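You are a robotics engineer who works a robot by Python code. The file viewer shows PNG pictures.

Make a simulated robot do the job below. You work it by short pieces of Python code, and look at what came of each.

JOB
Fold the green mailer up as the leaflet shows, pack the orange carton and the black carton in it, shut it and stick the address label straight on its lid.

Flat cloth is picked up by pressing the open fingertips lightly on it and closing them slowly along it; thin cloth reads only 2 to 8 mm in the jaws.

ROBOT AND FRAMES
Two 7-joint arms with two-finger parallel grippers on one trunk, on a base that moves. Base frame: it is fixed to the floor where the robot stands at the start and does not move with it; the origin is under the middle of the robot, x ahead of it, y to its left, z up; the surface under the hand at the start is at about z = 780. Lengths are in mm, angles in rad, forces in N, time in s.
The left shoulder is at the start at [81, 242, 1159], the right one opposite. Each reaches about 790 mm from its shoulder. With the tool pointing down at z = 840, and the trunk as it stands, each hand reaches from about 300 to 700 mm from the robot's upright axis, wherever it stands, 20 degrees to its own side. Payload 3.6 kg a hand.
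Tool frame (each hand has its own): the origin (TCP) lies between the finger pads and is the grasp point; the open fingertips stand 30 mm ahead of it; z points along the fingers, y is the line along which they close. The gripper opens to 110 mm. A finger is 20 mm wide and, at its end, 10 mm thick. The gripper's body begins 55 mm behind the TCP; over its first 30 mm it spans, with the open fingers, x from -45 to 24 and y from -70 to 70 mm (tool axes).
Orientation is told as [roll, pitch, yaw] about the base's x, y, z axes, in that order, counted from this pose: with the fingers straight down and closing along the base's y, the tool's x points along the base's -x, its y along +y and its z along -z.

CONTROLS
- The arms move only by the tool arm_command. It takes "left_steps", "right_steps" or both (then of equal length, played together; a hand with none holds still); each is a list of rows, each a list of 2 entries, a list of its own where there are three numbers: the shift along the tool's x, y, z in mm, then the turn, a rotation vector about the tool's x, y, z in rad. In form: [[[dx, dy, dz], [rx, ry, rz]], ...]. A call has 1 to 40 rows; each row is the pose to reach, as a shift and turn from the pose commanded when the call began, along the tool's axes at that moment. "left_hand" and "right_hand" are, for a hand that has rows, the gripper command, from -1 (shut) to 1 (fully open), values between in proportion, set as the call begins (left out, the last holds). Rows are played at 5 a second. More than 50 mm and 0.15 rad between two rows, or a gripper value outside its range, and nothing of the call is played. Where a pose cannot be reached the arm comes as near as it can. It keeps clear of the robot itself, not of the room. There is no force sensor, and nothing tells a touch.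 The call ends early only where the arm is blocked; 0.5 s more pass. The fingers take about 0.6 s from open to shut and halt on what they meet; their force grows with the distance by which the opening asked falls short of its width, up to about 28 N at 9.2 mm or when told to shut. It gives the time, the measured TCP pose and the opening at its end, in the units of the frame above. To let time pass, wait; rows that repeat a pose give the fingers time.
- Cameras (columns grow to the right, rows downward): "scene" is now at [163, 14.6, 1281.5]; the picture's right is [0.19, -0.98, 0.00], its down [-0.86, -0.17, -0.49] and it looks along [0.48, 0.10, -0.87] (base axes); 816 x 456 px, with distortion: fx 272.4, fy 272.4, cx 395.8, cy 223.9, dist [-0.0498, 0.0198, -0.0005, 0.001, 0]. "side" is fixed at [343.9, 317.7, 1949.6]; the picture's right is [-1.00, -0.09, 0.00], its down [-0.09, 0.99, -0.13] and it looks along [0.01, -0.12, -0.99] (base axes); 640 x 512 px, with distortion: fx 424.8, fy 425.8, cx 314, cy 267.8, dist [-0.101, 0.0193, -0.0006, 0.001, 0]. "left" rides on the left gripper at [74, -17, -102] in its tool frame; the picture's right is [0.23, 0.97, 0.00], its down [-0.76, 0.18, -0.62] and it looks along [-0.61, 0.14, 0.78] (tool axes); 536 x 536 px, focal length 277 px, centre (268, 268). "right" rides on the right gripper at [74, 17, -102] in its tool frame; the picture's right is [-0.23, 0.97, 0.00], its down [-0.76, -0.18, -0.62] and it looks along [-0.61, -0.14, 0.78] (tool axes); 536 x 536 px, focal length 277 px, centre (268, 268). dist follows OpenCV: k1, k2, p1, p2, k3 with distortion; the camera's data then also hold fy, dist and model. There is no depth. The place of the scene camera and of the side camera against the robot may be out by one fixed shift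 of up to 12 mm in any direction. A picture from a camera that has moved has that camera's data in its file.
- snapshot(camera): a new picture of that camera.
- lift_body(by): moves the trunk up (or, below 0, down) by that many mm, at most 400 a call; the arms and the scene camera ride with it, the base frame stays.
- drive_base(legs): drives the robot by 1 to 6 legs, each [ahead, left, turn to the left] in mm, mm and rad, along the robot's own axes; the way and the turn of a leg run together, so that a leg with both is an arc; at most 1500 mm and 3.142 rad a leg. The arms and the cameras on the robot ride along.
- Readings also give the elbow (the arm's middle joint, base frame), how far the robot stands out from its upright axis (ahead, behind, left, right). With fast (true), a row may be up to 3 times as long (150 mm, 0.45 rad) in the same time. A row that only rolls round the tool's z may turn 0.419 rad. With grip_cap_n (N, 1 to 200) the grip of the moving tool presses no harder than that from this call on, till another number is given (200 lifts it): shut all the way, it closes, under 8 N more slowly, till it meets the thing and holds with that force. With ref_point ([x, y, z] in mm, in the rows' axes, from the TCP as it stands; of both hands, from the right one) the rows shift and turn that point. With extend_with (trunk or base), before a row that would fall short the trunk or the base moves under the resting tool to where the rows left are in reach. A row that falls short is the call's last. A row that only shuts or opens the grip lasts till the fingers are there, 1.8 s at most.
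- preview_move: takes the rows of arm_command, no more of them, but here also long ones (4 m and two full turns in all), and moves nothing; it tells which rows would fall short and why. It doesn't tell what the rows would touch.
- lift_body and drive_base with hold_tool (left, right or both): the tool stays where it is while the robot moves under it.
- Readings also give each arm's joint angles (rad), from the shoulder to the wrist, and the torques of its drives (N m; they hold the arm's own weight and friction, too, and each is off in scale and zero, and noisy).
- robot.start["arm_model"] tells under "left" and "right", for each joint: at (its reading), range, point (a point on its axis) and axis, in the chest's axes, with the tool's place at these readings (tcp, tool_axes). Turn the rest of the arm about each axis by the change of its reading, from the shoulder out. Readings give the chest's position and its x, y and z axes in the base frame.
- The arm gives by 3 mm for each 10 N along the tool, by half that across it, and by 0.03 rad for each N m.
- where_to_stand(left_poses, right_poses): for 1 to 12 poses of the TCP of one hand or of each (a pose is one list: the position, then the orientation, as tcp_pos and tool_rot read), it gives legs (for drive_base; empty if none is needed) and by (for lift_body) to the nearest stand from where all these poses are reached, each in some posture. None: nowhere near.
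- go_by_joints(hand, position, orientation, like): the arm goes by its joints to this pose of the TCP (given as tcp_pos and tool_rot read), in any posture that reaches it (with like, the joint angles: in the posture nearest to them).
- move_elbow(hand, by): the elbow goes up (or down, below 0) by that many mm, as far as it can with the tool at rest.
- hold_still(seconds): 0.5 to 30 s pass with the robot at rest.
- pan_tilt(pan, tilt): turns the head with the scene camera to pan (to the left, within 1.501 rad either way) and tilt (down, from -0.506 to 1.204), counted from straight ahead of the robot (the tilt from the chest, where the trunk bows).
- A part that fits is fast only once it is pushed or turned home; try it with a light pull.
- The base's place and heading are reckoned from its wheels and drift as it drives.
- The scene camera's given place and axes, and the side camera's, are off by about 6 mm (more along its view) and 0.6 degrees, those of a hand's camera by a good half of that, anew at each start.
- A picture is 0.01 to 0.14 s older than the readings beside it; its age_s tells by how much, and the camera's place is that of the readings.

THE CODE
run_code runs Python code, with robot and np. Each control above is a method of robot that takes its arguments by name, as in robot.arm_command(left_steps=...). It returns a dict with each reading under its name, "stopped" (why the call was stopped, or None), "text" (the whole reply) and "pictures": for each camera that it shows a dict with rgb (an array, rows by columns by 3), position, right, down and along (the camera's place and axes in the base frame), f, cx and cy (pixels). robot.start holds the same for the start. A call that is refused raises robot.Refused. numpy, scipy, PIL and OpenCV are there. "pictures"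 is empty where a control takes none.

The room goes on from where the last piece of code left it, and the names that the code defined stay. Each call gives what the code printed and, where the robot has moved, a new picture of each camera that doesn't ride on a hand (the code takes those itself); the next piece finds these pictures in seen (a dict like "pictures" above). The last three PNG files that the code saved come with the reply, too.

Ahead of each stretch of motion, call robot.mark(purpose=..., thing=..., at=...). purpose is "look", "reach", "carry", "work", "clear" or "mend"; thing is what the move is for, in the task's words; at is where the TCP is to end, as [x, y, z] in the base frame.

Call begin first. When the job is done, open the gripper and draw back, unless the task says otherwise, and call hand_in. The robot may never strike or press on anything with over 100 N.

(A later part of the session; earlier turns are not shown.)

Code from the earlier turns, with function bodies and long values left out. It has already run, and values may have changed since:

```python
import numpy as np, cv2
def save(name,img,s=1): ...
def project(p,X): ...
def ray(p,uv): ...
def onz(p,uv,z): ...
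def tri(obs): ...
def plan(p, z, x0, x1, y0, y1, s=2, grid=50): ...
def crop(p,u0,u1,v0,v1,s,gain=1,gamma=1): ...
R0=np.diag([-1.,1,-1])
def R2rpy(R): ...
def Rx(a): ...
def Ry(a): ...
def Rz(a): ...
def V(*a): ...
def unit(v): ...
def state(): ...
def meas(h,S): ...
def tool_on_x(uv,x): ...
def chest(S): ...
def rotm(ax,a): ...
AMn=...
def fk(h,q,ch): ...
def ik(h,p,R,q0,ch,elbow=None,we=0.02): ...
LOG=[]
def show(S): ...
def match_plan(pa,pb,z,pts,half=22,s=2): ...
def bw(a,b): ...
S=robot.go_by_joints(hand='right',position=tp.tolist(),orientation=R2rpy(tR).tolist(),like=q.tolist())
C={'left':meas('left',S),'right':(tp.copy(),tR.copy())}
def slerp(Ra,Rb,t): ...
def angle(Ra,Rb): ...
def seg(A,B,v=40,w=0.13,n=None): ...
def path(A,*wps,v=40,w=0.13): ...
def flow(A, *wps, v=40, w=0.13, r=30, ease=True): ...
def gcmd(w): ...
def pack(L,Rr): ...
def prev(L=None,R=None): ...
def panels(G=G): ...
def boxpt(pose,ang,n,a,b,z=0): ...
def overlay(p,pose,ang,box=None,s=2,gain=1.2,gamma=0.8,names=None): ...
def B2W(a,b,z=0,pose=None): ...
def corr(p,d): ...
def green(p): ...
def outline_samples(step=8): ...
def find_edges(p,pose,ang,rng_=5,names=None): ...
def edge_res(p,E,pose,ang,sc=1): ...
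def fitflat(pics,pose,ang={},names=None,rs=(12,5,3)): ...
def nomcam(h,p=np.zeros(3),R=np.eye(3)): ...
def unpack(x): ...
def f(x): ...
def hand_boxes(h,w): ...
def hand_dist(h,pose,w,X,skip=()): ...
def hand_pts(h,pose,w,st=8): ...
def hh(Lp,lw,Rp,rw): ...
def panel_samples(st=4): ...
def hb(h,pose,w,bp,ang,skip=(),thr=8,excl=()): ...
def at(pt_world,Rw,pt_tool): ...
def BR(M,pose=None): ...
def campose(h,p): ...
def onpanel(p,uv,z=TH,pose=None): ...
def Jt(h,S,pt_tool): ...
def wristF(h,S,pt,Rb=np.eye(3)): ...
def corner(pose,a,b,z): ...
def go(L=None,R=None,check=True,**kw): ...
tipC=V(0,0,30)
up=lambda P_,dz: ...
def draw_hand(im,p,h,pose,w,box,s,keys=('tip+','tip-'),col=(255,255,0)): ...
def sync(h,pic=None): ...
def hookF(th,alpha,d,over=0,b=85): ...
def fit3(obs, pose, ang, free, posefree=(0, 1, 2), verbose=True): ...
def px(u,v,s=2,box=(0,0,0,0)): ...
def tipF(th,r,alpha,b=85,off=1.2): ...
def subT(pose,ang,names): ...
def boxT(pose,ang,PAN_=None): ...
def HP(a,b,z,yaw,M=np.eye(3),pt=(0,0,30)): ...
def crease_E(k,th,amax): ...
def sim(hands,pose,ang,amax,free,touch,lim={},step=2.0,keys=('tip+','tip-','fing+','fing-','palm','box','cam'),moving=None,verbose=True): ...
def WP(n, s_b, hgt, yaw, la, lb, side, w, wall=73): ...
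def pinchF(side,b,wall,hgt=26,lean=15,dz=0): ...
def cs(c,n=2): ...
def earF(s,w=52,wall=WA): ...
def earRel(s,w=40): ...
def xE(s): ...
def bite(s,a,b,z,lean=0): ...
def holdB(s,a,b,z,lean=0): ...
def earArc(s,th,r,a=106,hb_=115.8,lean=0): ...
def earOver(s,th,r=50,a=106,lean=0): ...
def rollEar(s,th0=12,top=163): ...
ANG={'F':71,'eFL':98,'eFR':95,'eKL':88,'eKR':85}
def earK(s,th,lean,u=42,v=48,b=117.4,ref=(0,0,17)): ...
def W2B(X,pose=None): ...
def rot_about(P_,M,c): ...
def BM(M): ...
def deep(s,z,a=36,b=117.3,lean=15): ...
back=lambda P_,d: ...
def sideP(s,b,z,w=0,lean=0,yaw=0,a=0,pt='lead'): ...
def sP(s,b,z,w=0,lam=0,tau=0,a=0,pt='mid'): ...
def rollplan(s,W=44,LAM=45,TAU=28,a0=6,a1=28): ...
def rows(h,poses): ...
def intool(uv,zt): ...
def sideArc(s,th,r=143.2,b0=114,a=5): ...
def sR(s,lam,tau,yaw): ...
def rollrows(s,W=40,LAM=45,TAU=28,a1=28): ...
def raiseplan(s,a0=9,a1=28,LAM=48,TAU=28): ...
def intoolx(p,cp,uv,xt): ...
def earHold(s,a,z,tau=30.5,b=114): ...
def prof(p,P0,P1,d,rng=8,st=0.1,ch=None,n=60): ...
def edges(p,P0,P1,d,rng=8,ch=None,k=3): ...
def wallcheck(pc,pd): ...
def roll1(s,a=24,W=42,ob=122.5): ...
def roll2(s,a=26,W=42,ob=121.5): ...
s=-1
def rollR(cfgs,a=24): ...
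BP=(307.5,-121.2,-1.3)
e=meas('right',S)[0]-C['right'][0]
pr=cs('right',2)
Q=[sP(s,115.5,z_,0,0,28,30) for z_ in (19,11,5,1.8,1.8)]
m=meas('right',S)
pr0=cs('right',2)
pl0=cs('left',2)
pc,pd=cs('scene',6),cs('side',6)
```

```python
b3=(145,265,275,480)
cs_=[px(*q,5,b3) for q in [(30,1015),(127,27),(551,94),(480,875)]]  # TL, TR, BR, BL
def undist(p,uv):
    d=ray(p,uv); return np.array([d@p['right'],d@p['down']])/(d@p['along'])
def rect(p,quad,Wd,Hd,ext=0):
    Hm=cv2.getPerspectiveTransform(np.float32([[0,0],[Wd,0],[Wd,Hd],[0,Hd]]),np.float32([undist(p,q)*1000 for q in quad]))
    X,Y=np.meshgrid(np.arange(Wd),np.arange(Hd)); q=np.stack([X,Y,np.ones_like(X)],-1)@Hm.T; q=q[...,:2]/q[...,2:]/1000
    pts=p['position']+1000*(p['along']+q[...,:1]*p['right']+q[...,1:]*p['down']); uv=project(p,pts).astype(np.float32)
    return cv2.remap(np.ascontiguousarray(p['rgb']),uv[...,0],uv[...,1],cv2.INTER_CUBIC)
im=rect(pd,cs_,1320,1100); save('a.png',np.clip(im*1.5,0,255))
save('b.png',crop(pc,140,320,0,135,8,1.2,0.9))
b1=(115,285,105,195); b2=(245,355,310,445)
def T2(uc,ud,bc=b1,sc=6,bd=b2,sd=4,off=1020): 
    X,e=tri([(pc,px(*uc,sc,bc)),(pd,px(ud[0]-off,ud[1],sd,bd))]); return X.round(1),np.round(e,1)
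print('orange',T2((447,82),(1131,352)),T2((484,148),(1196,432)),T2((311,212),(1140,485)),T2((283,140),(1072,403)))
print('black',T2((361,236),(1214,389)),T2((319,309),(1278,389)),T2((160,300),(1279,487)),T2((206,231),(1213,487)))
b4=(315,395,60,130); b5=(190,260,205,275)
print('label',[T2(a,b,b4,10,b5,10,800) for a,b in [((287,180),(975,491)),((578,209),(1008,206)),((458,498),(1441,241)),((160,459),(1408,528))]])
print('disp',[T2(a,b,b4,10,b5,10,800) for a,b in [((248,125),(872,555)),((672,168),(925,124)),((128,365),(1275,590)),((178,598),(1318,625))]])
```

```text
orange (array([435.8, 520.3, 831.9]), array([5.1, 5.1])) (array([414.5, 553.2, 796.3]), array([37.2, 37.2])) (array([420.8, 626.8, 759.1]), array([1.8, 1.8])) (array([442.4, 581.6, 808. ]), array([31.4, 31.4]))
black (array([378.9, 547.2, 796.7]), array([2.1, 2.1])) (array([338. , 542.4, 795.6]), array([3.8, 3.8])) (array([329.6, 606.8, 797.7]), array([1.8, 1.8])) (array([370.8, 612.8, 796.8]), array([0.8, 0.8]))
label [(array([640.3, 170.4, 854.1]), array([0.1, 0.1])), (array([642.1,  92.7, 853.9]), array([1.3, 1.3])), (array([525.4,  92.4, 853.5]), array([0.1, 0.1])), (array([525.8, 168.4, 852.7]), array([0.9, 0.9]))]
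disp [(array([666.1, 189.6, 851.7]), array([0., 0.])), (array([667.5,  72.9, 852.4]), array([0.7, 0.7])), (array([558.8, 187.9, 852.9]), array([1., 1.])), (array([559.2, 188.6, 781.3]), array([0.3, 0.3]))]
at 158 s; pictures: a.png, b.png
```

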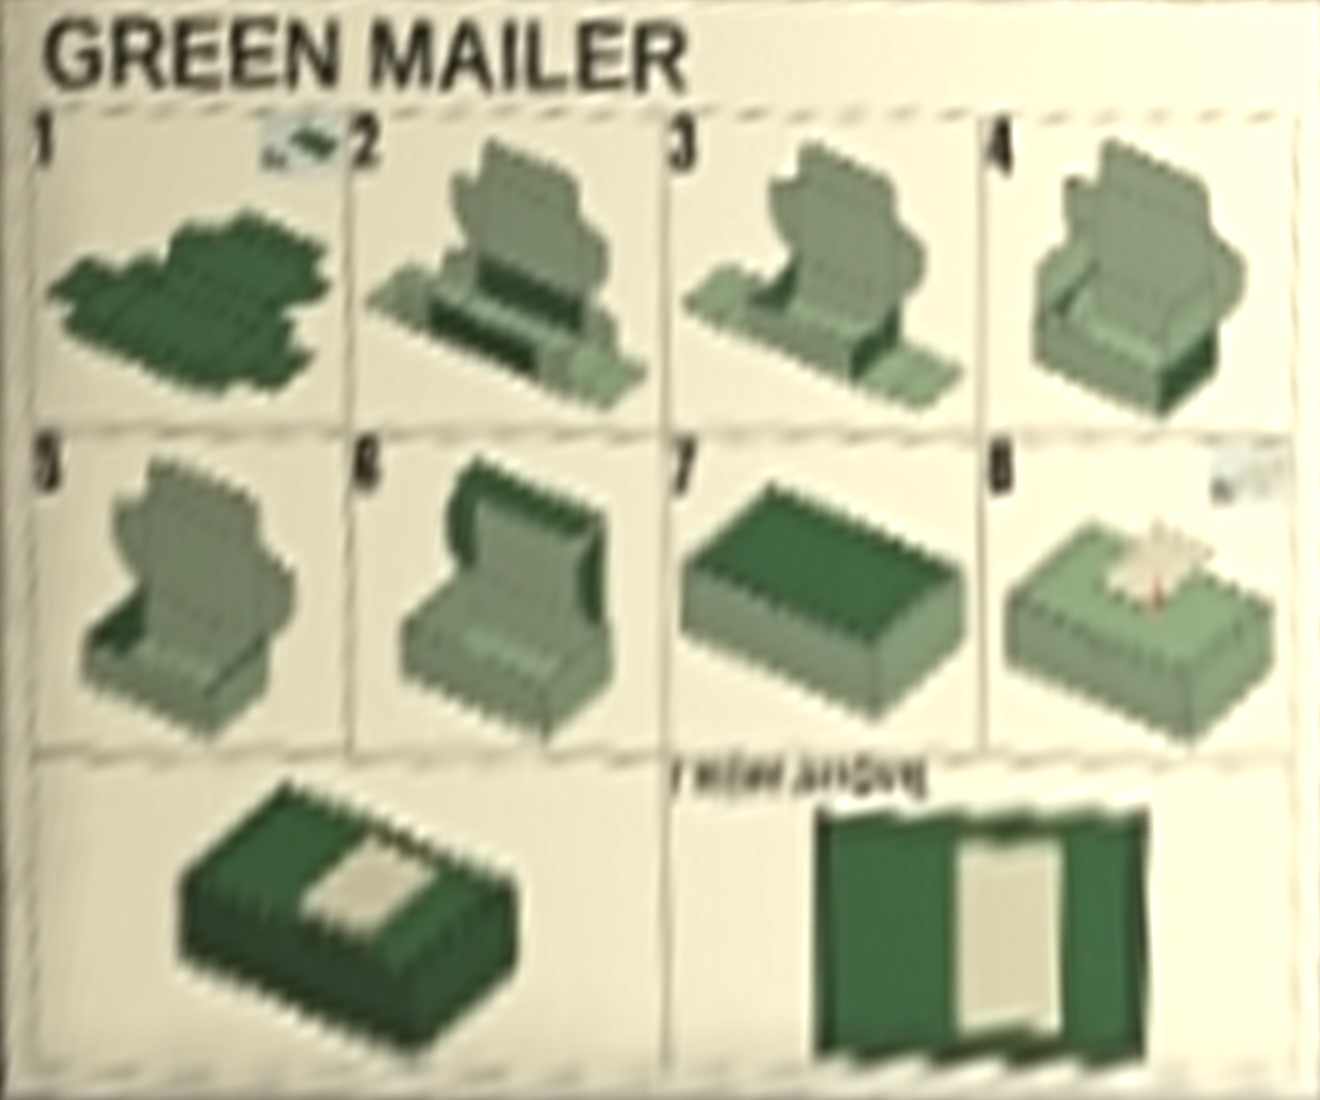

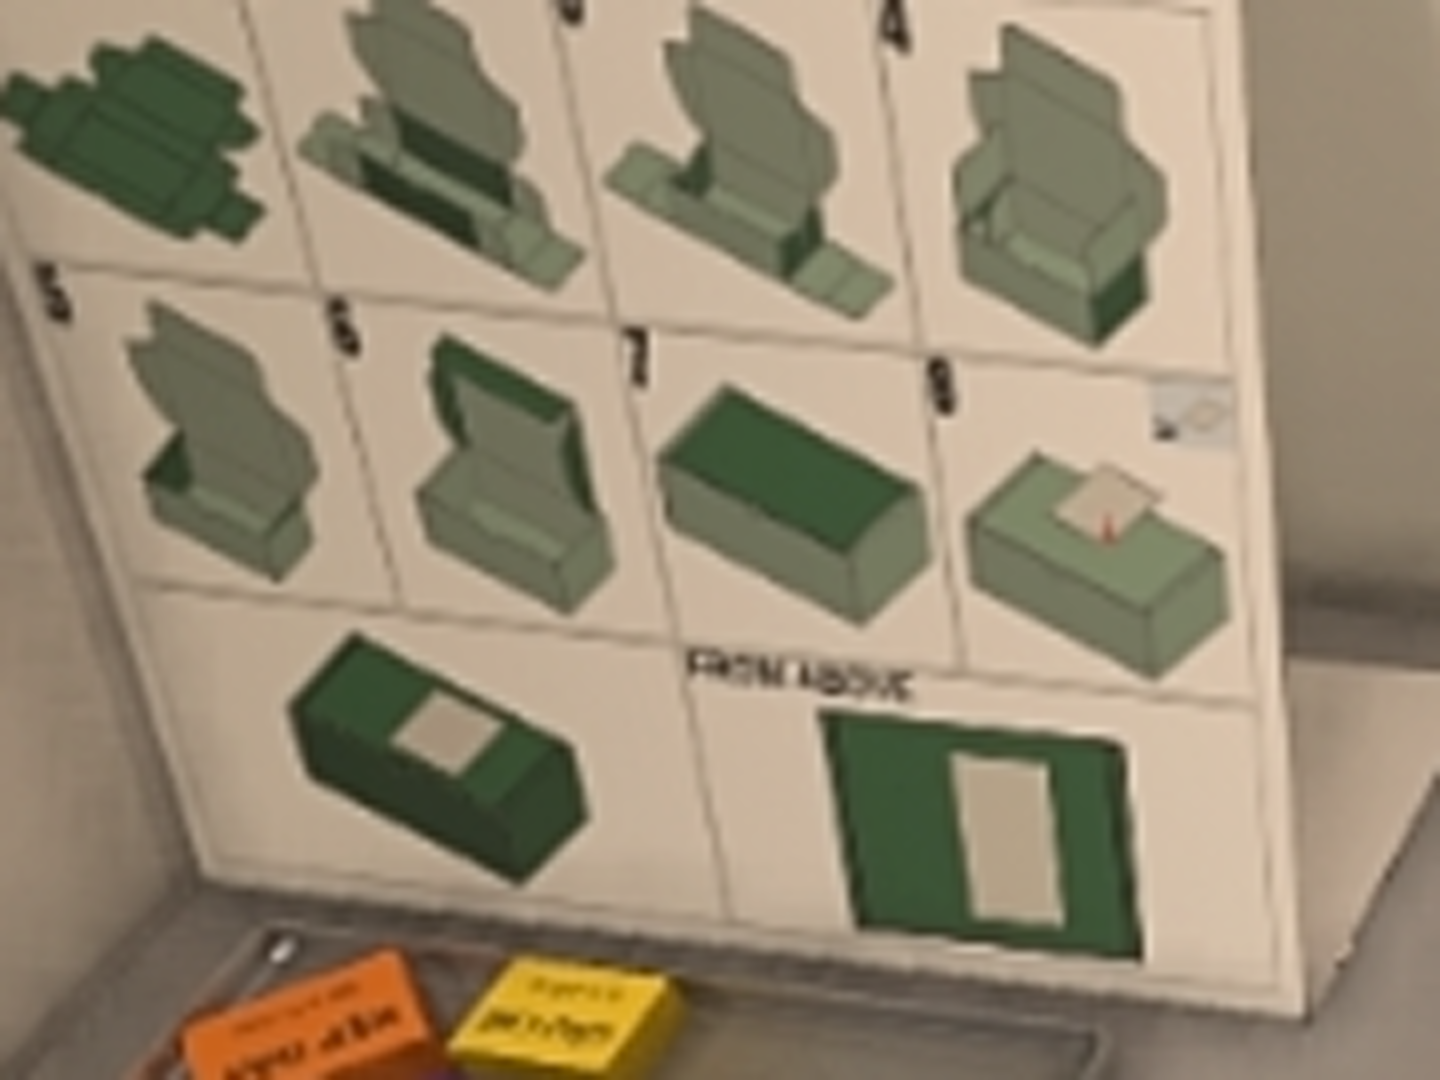

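```python
ANG.update(OR=90,SR=87,IR=93,eFR=90,eKR=90,F=87.3,K=85.3,lid=0,T=0,WL=0,WR=0)
print([onz(pd,px(u-1020,v,4,b2),803).round(1) for u,v in [(1131,352),(1196,432),(1140,485),(1072,403)]])
def onPanel(n,an,tip,zdir,xdir,pose=None,tp=tipC):
    R,t=boxT(pose or BP,an)[n]; z=R@unit(V(*zdir)); x=R@unit(V(*xdir))
    return at(R@V(*tip)+t,np.c_[x,np.cross(z,x),z],tp)
def wingP(s,an,beta=25,d=94,h=32,bk=0,pose=None):
    b=np.radians(beta)
    return back(onPanel('WL' if s>0 else 'WR',an,(146.7+d,s*(108+h),-1.35),(-np.cos(b),-s*np.sin(b),0),(-np.sin(b),s*np.cos(b),0),pose),bk)
BPc=(345,-25,-1.3)
for beta,h in [(15,36),(25,32),(32,30)]:
    out=[]
    for w_,l_ in [(0,0),(30,0),(60,0),(92,0),(92,25),(92,53)]:
        an=dict(ANG,T=35,WL=w_,WR=w_,lid=l_); out.append(hb('left',wingP(1,an,beta,94,h,0,BPc),3,BPc,an,thr=12,excl=('WL',)))
    print(beta,out)
ch0=chest(S); base0=np.array(S['robot x, y, heading'][:2])
def chk(h,poses,stand,q0=None,nm=''):
    ch=(ch0[0]+V(*(np.array(stand)-base0),0),ch0[1]); q=np.array(q0 if q0 is not None else S[h+'_joint angles'],float); o=[]
    for P_ in poses:
        q,e=ik(h,P_[0],P_[1],q,ch); q,e=ik(h,P_[0],P_[1],q,ch); o.append((q.copy(),e))
    pts=fk(h,q,ch)[2]
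    print(nm,h,'max err',round(max(e for _,e in o),1),'q',q.round(2),'min|j6|',round(min(abs(x[5]) for x,_ in o),2),'elbow',pts[3].round(0),'wrist',pts[5].round(0)); return q
print(AMn['left']['rng'].round(2).tolist())
stand=(-185,10)
for s_,h_ in[(1,'left'),(-1,'right')]:
    P0_=wingP(s_,dict(ANG),25,pose=BPc); A_=(C[h_][0]+V(-17,122,150),C[h_][1])
    q=chk(h_,seg(A_,P0_),stand,nm='wing start')
    q=chk(h_,[wingP(s_,dict(ANG,WL=w_,WR=w_),25,pose=BPc) for w_ in range(0,93,8)],stand,q,'wing folded')
    q=chk(h_,[wingP(s_,dict(ANG,WL=92,WR=92,lid=l_),25,pose=BPc) for l_ in range(0,56,8)],stand,q,'lid tilted')
```

```text
[array([434. , 528.8, 803. ]), array([386. , 576.3, 803. ]), array([419.4, 614.4, 803. ]), array([469.5, 566. , 803. ])]
15 [[], [('T', 'box', 6.0)], [('T', 'box', -4.5)], [('T', 'box', -7.6)], [('T', 'box', -7.6)], [('T', 'box', -7.6)]]
25 [[], [], [('T', 'box', 4.3)], [('T', 'box', -6.2)], [('T', 'box', -6.2)], [('T', 'box', -6.2)]]
32 [[], [], [], [('T', 'box', 3.4)], [('T', 'box', 3.4)], [('T', 'box', 3.4)]]
[[-1.15, 2.97], [-0.4, 2.57], [-2.57, 2.57], [0.03, 2.51], [-2.86, 2.86], [-2.86, 2.86], [-3.0, 3.0]]
wing start left max err 0.0 q [ 1.41  0.26 -0.83  0.93  2.07 -2.13 -0.29] min|j6| 1.84 elbow [ 192.  308. 1081.] wrist [ 455.  205. 1145.]
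wing folded left max err 0.0 q [ 1.44  0.35 -1.18  1.59  1.67 -2.06  1.72] min|j6| 1.9 elbow [ 187.  330. 1083.] wrist [ 328.   88. 1155.]
lid tilted left max err 0.0 q [ 1.14  0.5  -1.62  2.12  0.42 -1.99  2.28] min|j6| 1.99 elbow [133. 372. 998.] wrist [136.  83. 980.]
wing start right max err 0.0 q [ 1.58  0.52 -1.3   1.02  2.35 -1.84 -0.47] min|j6| 1.38 elbow [ 176. -365. 1124.] wrist [ 445. -260. 1145.]
wing folded right max err 0.0 q [ 1.78  0.58 -1.65  1.7   1.77 -1.62  1.63] min|j6| 1.48 elbow [ 170. -382. 1170.] wrist [ 323. -137. 1155.]
lid tilted right max err 0.0 q [ 1.42  0.64 -1.93  2.23  0.51 -1.99  2.55] min|j6| 1.63 elbow [ 143. -400. 1067.] wrist [ 132. -124.  980.]
at 158 s; pictures: none, as the robot has not moved
```

```python
d=V(BPc[0]-BP[0],BPc[1]-BP[1],0)
def carry(h,unload):
    p,R=C[h]; return [(p+V(0,0,unload+3),R)]+[(p+d*t+V(0,0,unload+z_),R) for t,z_ in[(0.15,7),(0.45,8),(0.75,7),(0.95,4),(1,-1.5)]]
QL,QR=carry('left',1.5),carry('right',6.2)
robot.mark(purpose='carry',thing='green mailer',at=QL[-1][0].round().tolist())
go(L=QL,R=QR)
BP=BPc
pr0,pl0=cs('right',1),cs('left',1)
QL=flow(C['left'],up(C['left'],75),(C['left'][0]+V(-20,25,135),C['left'][1]),v=40,r=20); QR=flow(C['right'],up(C['right'],75),(C['right'][0]+V(-20,-25,135),C['right'][1]),v=40,r=20)
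robot.mark(purpose='clear',thing='green mailer',at=QL[-1][0].round().tolist())
go(L=QL,R=QR,lw=28,rw=28)
pr,pl,pc,pd=cs('right',2),cs('left',2),cs('scene',4),cs('side',4)
save('a.png',np.hstack([overlay(pc,BP,ANG,(300,520,110,270),5,names=['base','F','OR','IR','OL','IL']),overlay(pd,BP,ANG,(280,390,110,270),5,names=['base','F','OR','IR','OL','IL','lid'])]))
save('b.png',np.hstack([crop(pl,0,536,0,400,1.8,1.4,0.75),crop(pr,0,536,0,400,1.8,1.4,0.75)]))
save('c.png',plan(pd,800,240,520,300,660,3))
```

```text
left cmd [363.64  89.17 816.99] err [-0.84 -0.77  1.31] rot err [-0.06 -0.59  0.21] w 8.8 q [ 0.95  0.75 -1.13  1.89  1.05 -1.59  1.5 ] tq [10.21  3.13  2.81  2.05  0.29 -0.18 -0.12]
right cmd [ 358.29 -140.83  812.99] err [ 1.31 -1.47  1.81] rot err [0.06 0.27 0.24] w 9.3 q [ 1.42  0.27 -1.74  1.63  1.2  -1.56  2.02] tq [11.36 -3.    5.18  0.75  0.15  0.49  0.05]
left cmd [343.64 114.17 951.99] err [-1.84  1.23  0.11] rot err [-0.   -0.13 -0.05] w 27.9 q [ 1.17  0.9  -1.03  2.14  1.5  -1.92  1.66] tq [13.37  3.13  4.71  2.91 -0.24 -0.08  0.06]
right cmd [ 338.29 -165.83  947.99] err [ 0.01  0.23 -2.89] rot err [-0.31 -0.07 -0.24] w 27.9 q [ 1.68  0.4  -1.66  1.93  1.56 -1.82  2.17] tq [14.67 -0.79  7.26 -0.21 -0.43 -0.24  0.01]
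at 161 s; pictures: scene, side, a.png, b.png, c.png
```

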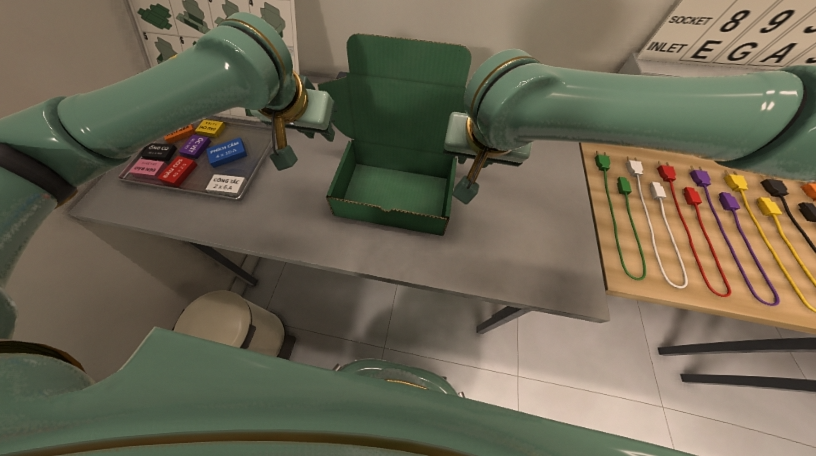

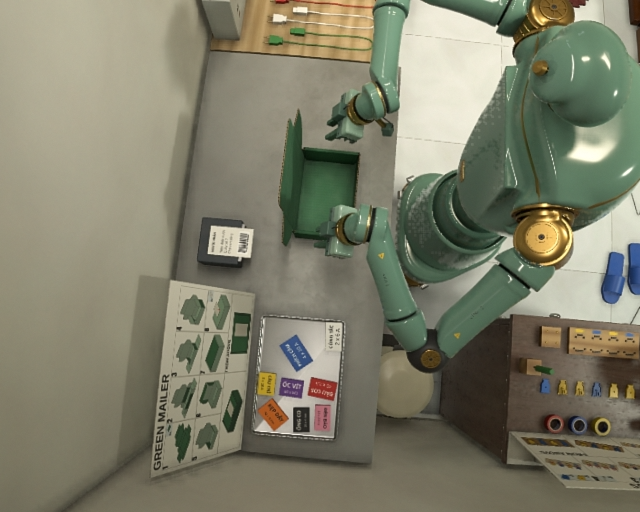

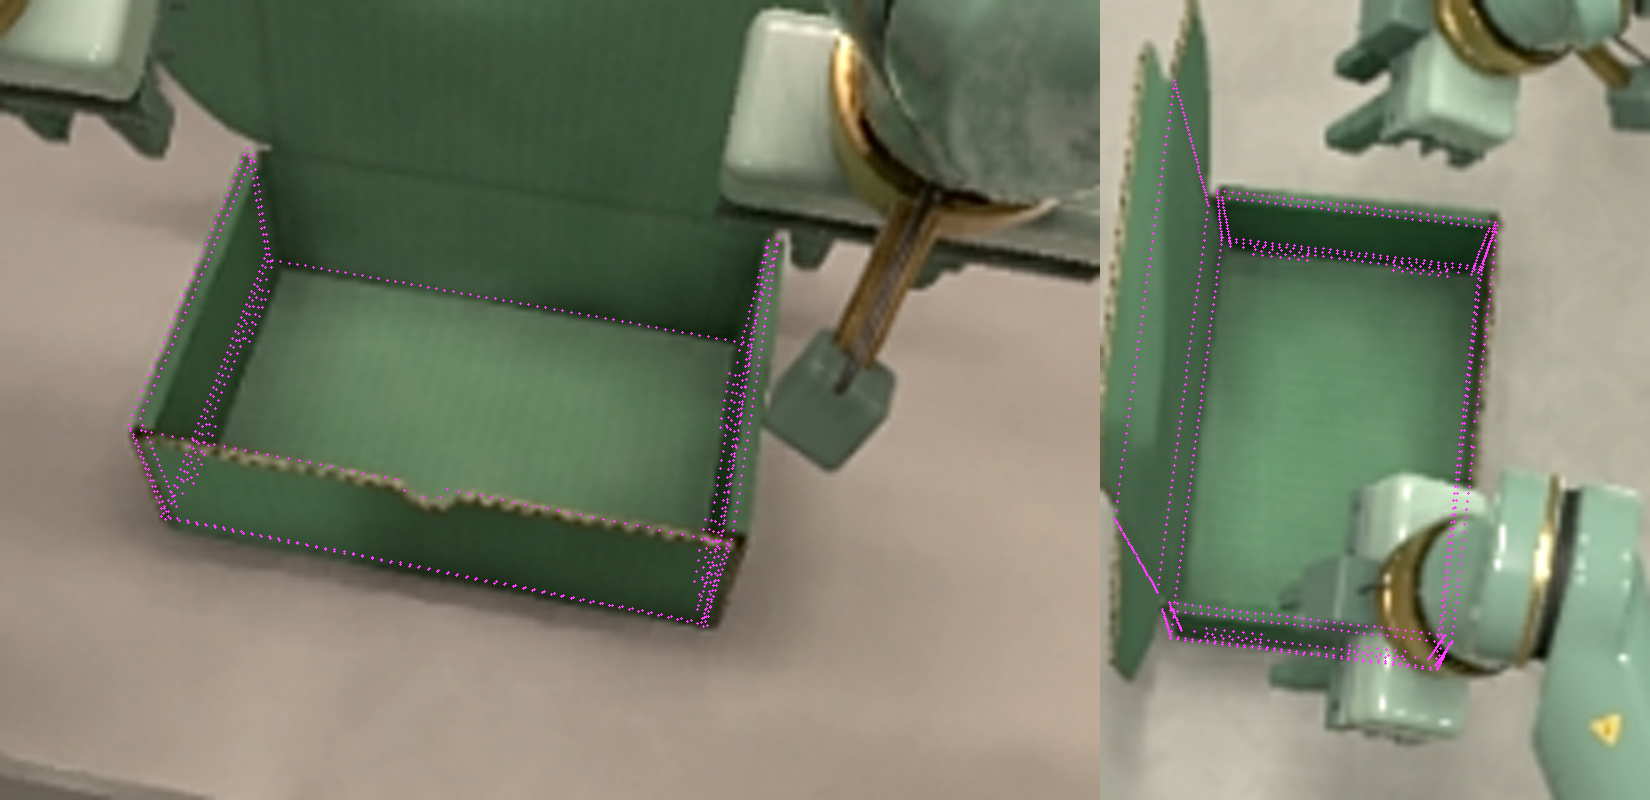

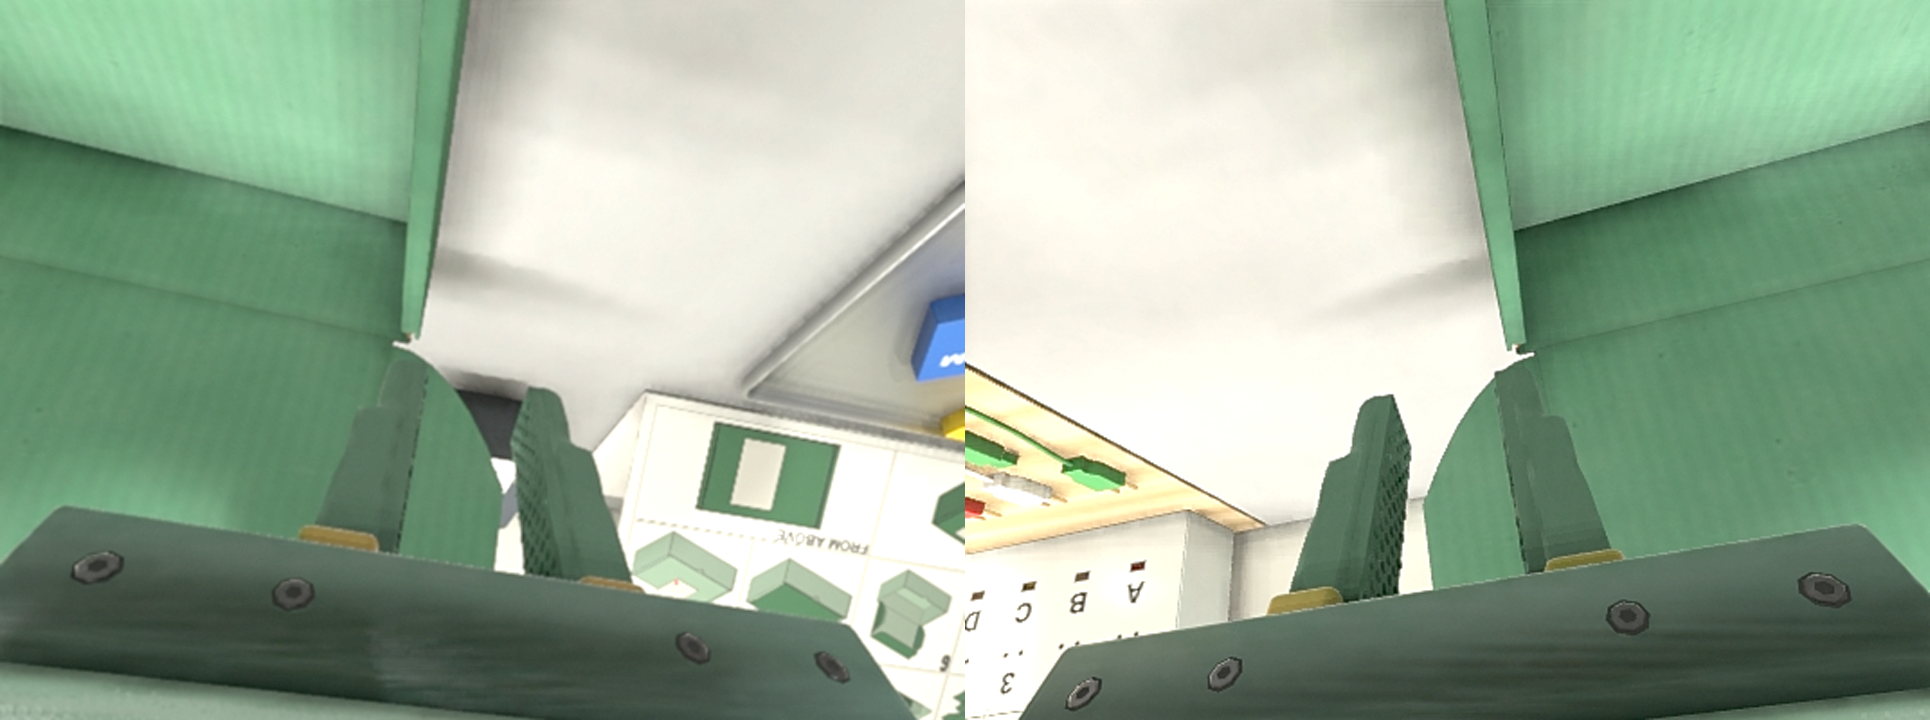

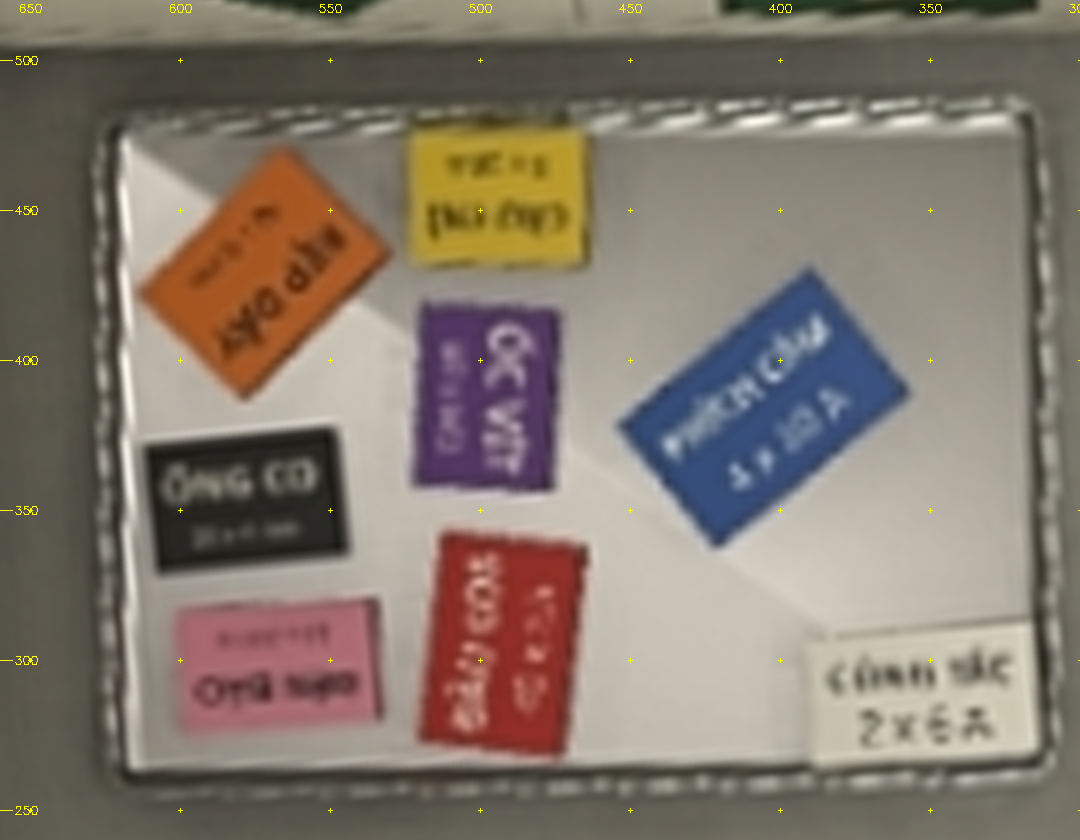

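```python
ea=Rz(BP[2])@V(1,0,0); eb=Rz(BP[2])@V(0,1,0)
print('left foot (scene)',edges(pc,B2W(-40,110.45,2.7),B2W(55,110.45,2.7),eb,rng=8,k=1),'left top out',edges(pc,B2W(-60,119.6,73),B2W(55,119.6,73),eb,rng=6,k=1))
print('right foot (side)',edges(pd,B2W(-55,-110.45,2.7),B2W(55,-110.45,2.7),eb,rng=8,k=1),'right top in',edges(pd,B2W(-55,-110.6,73.5),B2W(55,-110.6,73.5),eb,rng=6,k=1),'out',edges(pd,B2W(-55,-119.4,73.5),B2W(55,-119.4,73.5),eb,rng=6,k=1))
print('right foot (scene)',edges(pc,B2W(-40,-110.45,2.7),B2W(55,-110.45,2.7),eb,rng=8,k=1),'right top out',edges(pc,B2W(-60,-119.6,73),B2W(55,-119.6,73),eb,rng=6,k=1))
for nm,uv,z in[('bin near',(432,380),250),('bin right',(405,348),250),('bin foot',(415,345),0),('chest',(445,322),0),('chest top',(510,316),600),('base left',(440,295),150),('base front',(397,230),150)]:
    print(nm,onz(pd,uv,z).round(0))
print(S['stands out'])
```

```text
left foot (scene) [(-3.9, -7.7)] left top out [(-3.4, 18.5)]
right foot (side) [(-1.9, 7.6)] right top in [(-3.0, -8.9)] out [(-1.5, -14.6)]
right foot (scene) [(-1.1, 7.7)] right top out [(-2.0, -10.0)]
bin near [-143.  504.  250.]
bin right [-26. 388. 250.]
bin foot [-125.  381.    0.]
chest [-257.  265.    0.]
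chest top [-284.  244.  600.]
base left [-182.  157.  150.]
base front [  23. -107.  150.]
[531.0, 323.0, 544.0, 392.0]
at 161 s; pictures: none, as the robot has not moved
```

```python
save('a.png',np.hstack([plan(pd,0,-700,200,-500,600,0.8,grid=100),plan(pd,150,-700,200,-500,600,0.8,grid=100)]))
save('b.png',crop(pd,370,640,150,470,3.5,1.3,0.75))
print(robot.start['stands out'] if 'stands out' in robot.start else robot.start.keys())
for t,c,s_ in LOG[::12]: print(t,s_['stands out'],s_['robot x, y, heading'])
```

```text
[466.0, 280.0, 568.0, 410.0]
8.8 [611.0, 323.0, 568.0, 453.0] [-168.0, -112.4, -0.006]
31.9 [685.0, 323.0, 389.0, 516.0] [-168.1, -112.4, -0.006]
49.2 [512.0, 323.0, 435.0, 369.0] [-168.1, -112.4, -0.006]
70.2 [437.0, 323.0, 503.0, 423.0] [-168.0, -112.4, -0.006]
97.7 [684.0, 323.0, 372.0, 340.0] [-168.0, -112.4, -0.006]
117.1 [532.0, 323.0, 433.0, 537.0] [-168.1, -112.5, -0.006]
140.5 [511.0, 323.0, 499.0, 451.0] [-168.1, -112.4, -0.006]
154.9 [516.0, 323.0, 442.0, 452.0] [-168.0, -112.4, -0.006]
at 161 s; pictures: a.png, b.png
```

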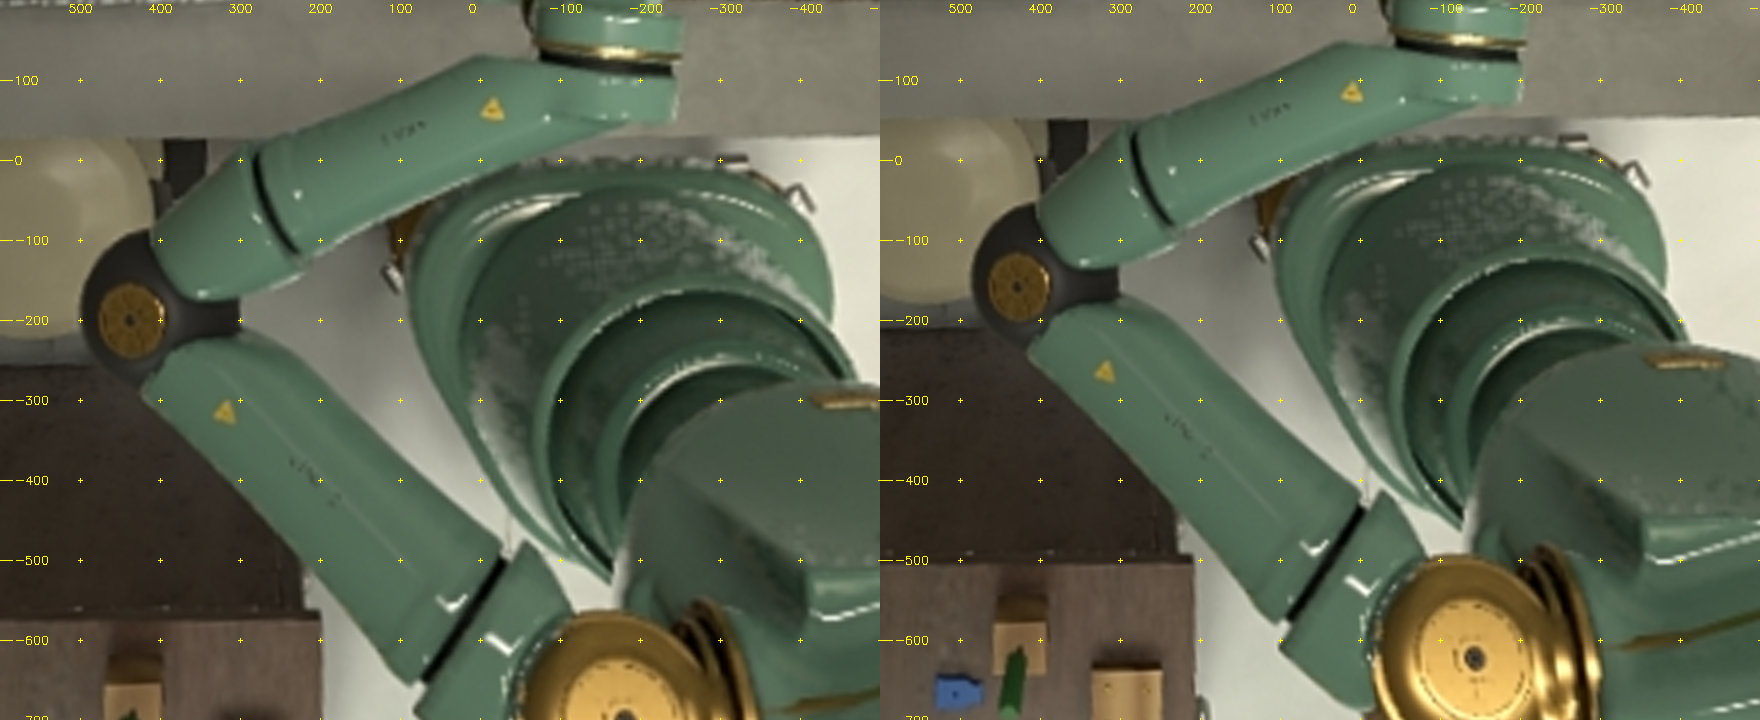

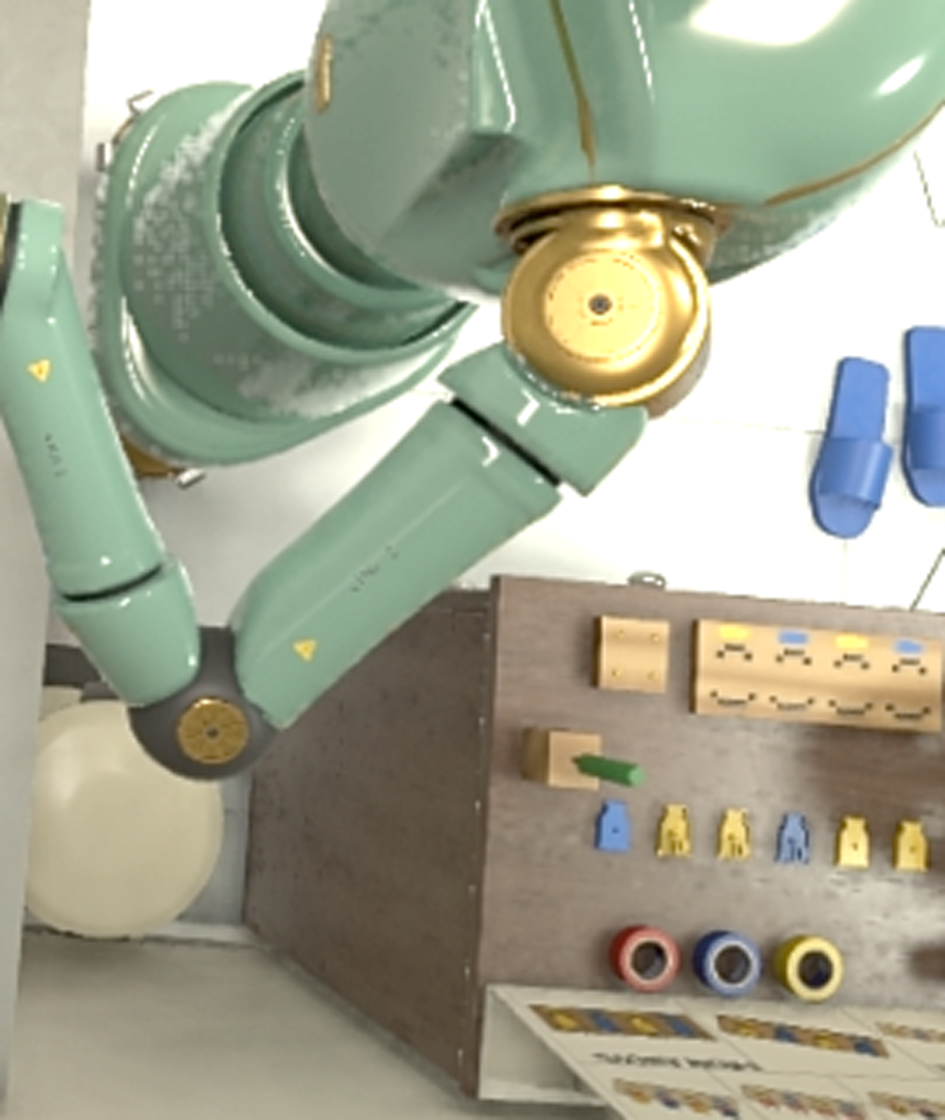

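```python
robot.mark(purpose='reach',thing='orange carton',at=(C['left'][0]+V(0,117,0)).round().tolist())
m0={h:meas(h,S) for h in C}
S=robot.drive_base(legs=[[0,117,0]])
print(S['stopped'],S['robot x, y, heading'],S['time_s'],S['chest position'])
for h in C:
    m=meas(h,S); print(h,m[0]-m0[h][0],m0[h][0]-C[h][0]); C[h]=(C[h][0]+m[0]-m0[h][0],m[1]@m0[h][1].T@C[h][1])
pr,pl,pc,pd=cs('right',2),cs('left',2),cs('scene',4),cs('side',4)
BP=(344.5,-27.3,-1.3)
save('a.png',np.hstack([overlay(pc,BP,ANG,(350,590,20,270),4),overlay(pd,BP,ANG,(260,400,70,320),4)]))
save('b.png',np.hstack([crop(pl,0,536,0,400,1.8,1.2,0.85),overlay(pr,BP,ANG,(0,536,0,400),1.8,1.4,0.75)]))
```

```text
None [-166.7, 5.2, -0.001] 162.8 [-105.3, 3.7, 1161.9]
left [ -1.1 119.1  -1.8] [-1.84  1.23  0.11]
right [  1.9 119.   -0.4] [ 0.01  0.23 -2.89]
at 163 s; pictures: scene, side, a.png, b.png
```

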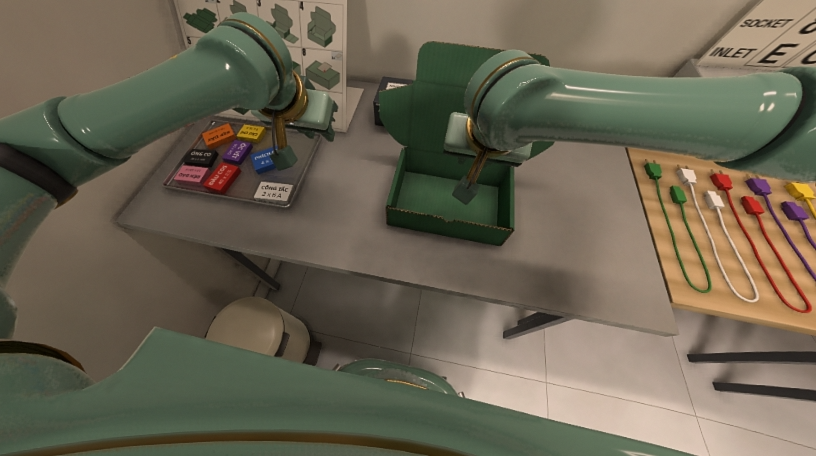

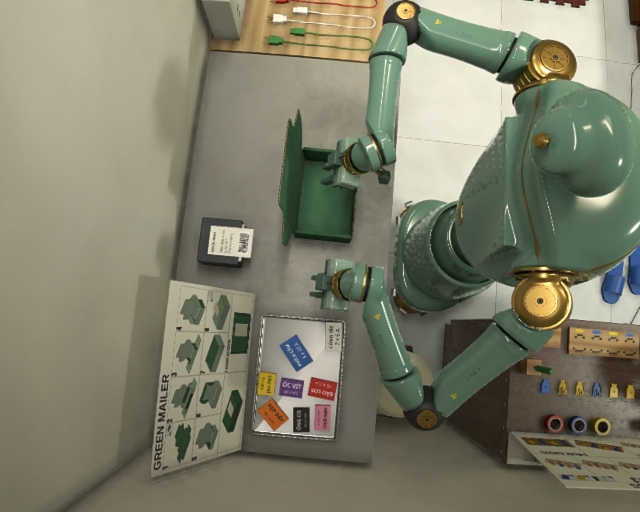

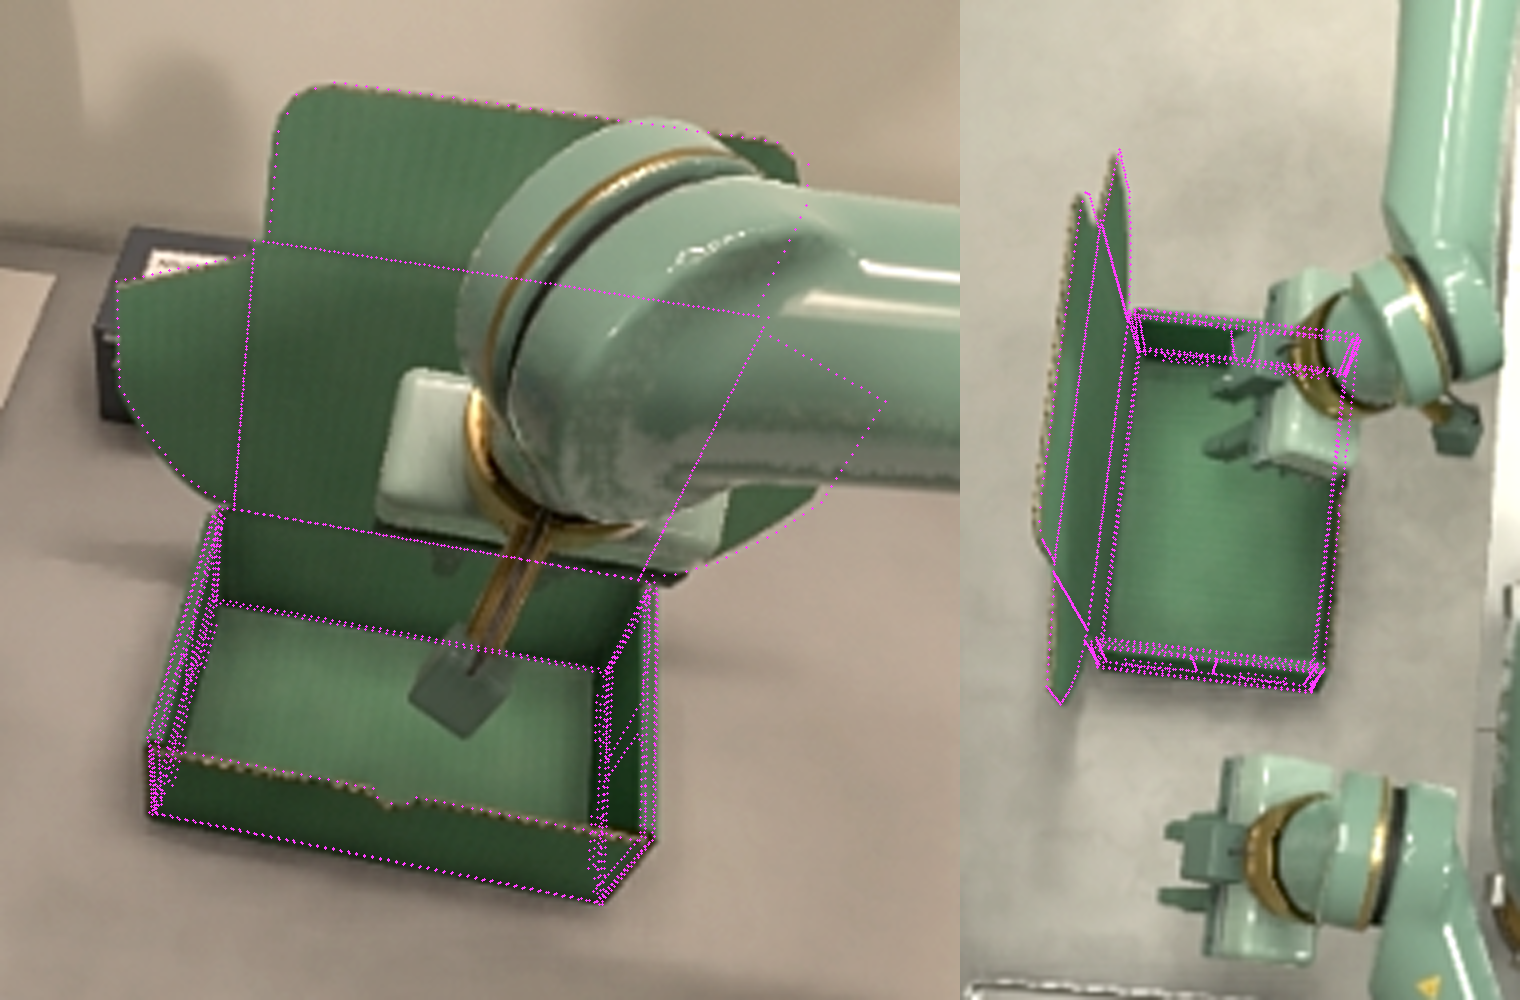

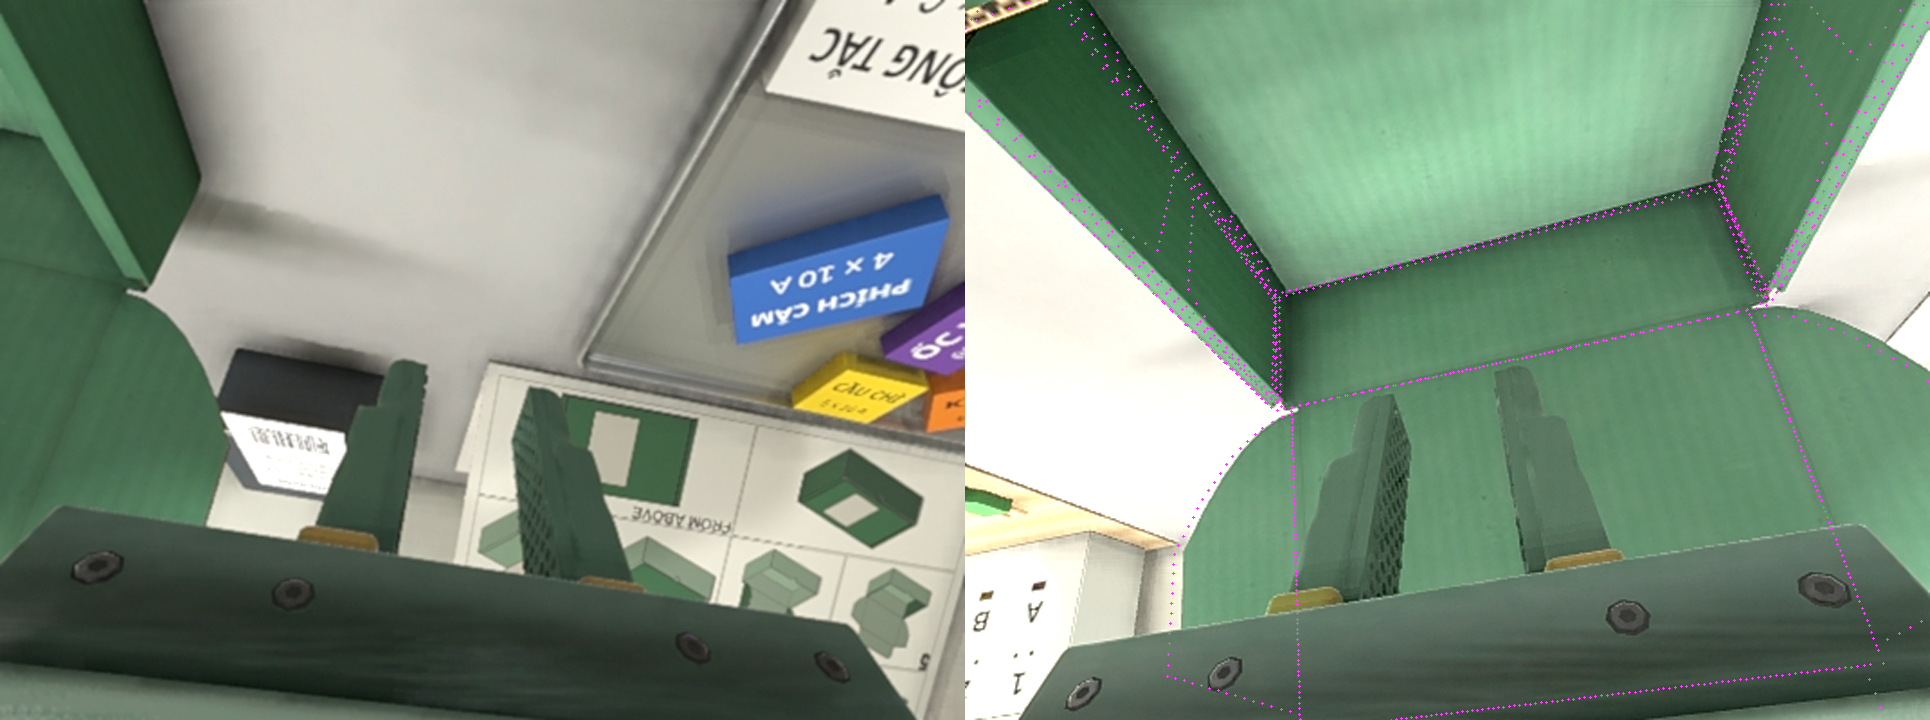

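```python
print('left wall',onz(pd,(432,419),0),onz(pd,(350,461),780))
def flapP(an,b=-35,lam=20,dep=20,bk=0,pose=None):
    l=np.radians(lam)
    return back(onPanel('T',an,(294.2+dep,b,-1.35),(-np.cos(l),np.sin(l),0),(-np.sin(l),-np.cos(l),0),pose),bk)
ANG['lid']=-0.3
Ph=flapP(ANG,bk=66); print(W2B(Ph[0]+Ph[1]@tipC),R2rpy(Ph[1]))
Rm=slerp(C['right'][1],Ph[1],0.62)
QR=flow(C['right'],at(B2W(38,-48,275),Rm,tipC),at(B2W(70,-56,305),slerp(C['right'][1],Ph[1],0.87),tipC),Ph,v=42,w=0.145,r=30)
print(len(QR),[hb('right',p_,28,BP,ANG,thr=12) for p_ in QR])
def cartP(c,z,gam,tau): return at(V(c[0],c[1],z+10*np.sin(np.radians(abs(tau)))),Rz(gam)@Ry(-tau)@R0,tipC)
OC=(427.3,571.4)
Oh=back(cartP(OC,786,45,20),75)
QL=flow(C['left'],(Oh[0]+V(-25,-90,35),slerp(C['left'][1],Oh[1],0.75)),Oh,v=40,w=0.13,r=50)
r=prev(L=QL+[back(Oh,-40),back(Oh,-75)],R=QR+[flapP(ANG,bk=30),flapP(ANG)]+[flapP(dict(ANG,T=t_)) for t_ in range(8,80,8)])
ch0=chest(S); base0=np.array(S['robot x, y, heading'][:2])
q=chk('right',QR+[flapP(ANG)],base0,nm='flap'); q=chk('right',[flapP(dict(ANG,T=t_)) for t_ in range(8,80,8)],base0,q,nm='flap folded')
q=chk('left',QL+[back(Oh,-75)],base0,nm='orange'); print(len(QL))
```

```text
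left wall [-228.79  705.27    0.  ] [211.96 680.29 780.  ]
[101.06 -57.57 301.26] [ 0.09 -0.35  1.52]
12 [[], [], [], [], [], [], [], [], [], [], [], []]
PREVIEW 11 23 every row is in reach
flap right max err 0.0 q [ 1.67  0.26 -1.15  1.    2.32 -2.09 -0.07] min|j6| 1.69 elbow [ 222. -293. 1149.] wrist [ 456. -140. 1225.]
flap folded right max err 0.0 q [ 1.13  0.63 -1.13  2.15  0.58 -1.4   0.02] min|j6| 1.4 elbow [ 140. -401. 1016.] wrist [ 227. -135. 1088.]
orange left max err 0.0 q [ 1.1   0.91 -0.93  0.96  1.35 -1.4   1.2 ] min|j6| 1.4 elbow [  92.  477. 1046.] wrist [374. 518. 996.]
9
at 163 s; pictures: scene, side
```

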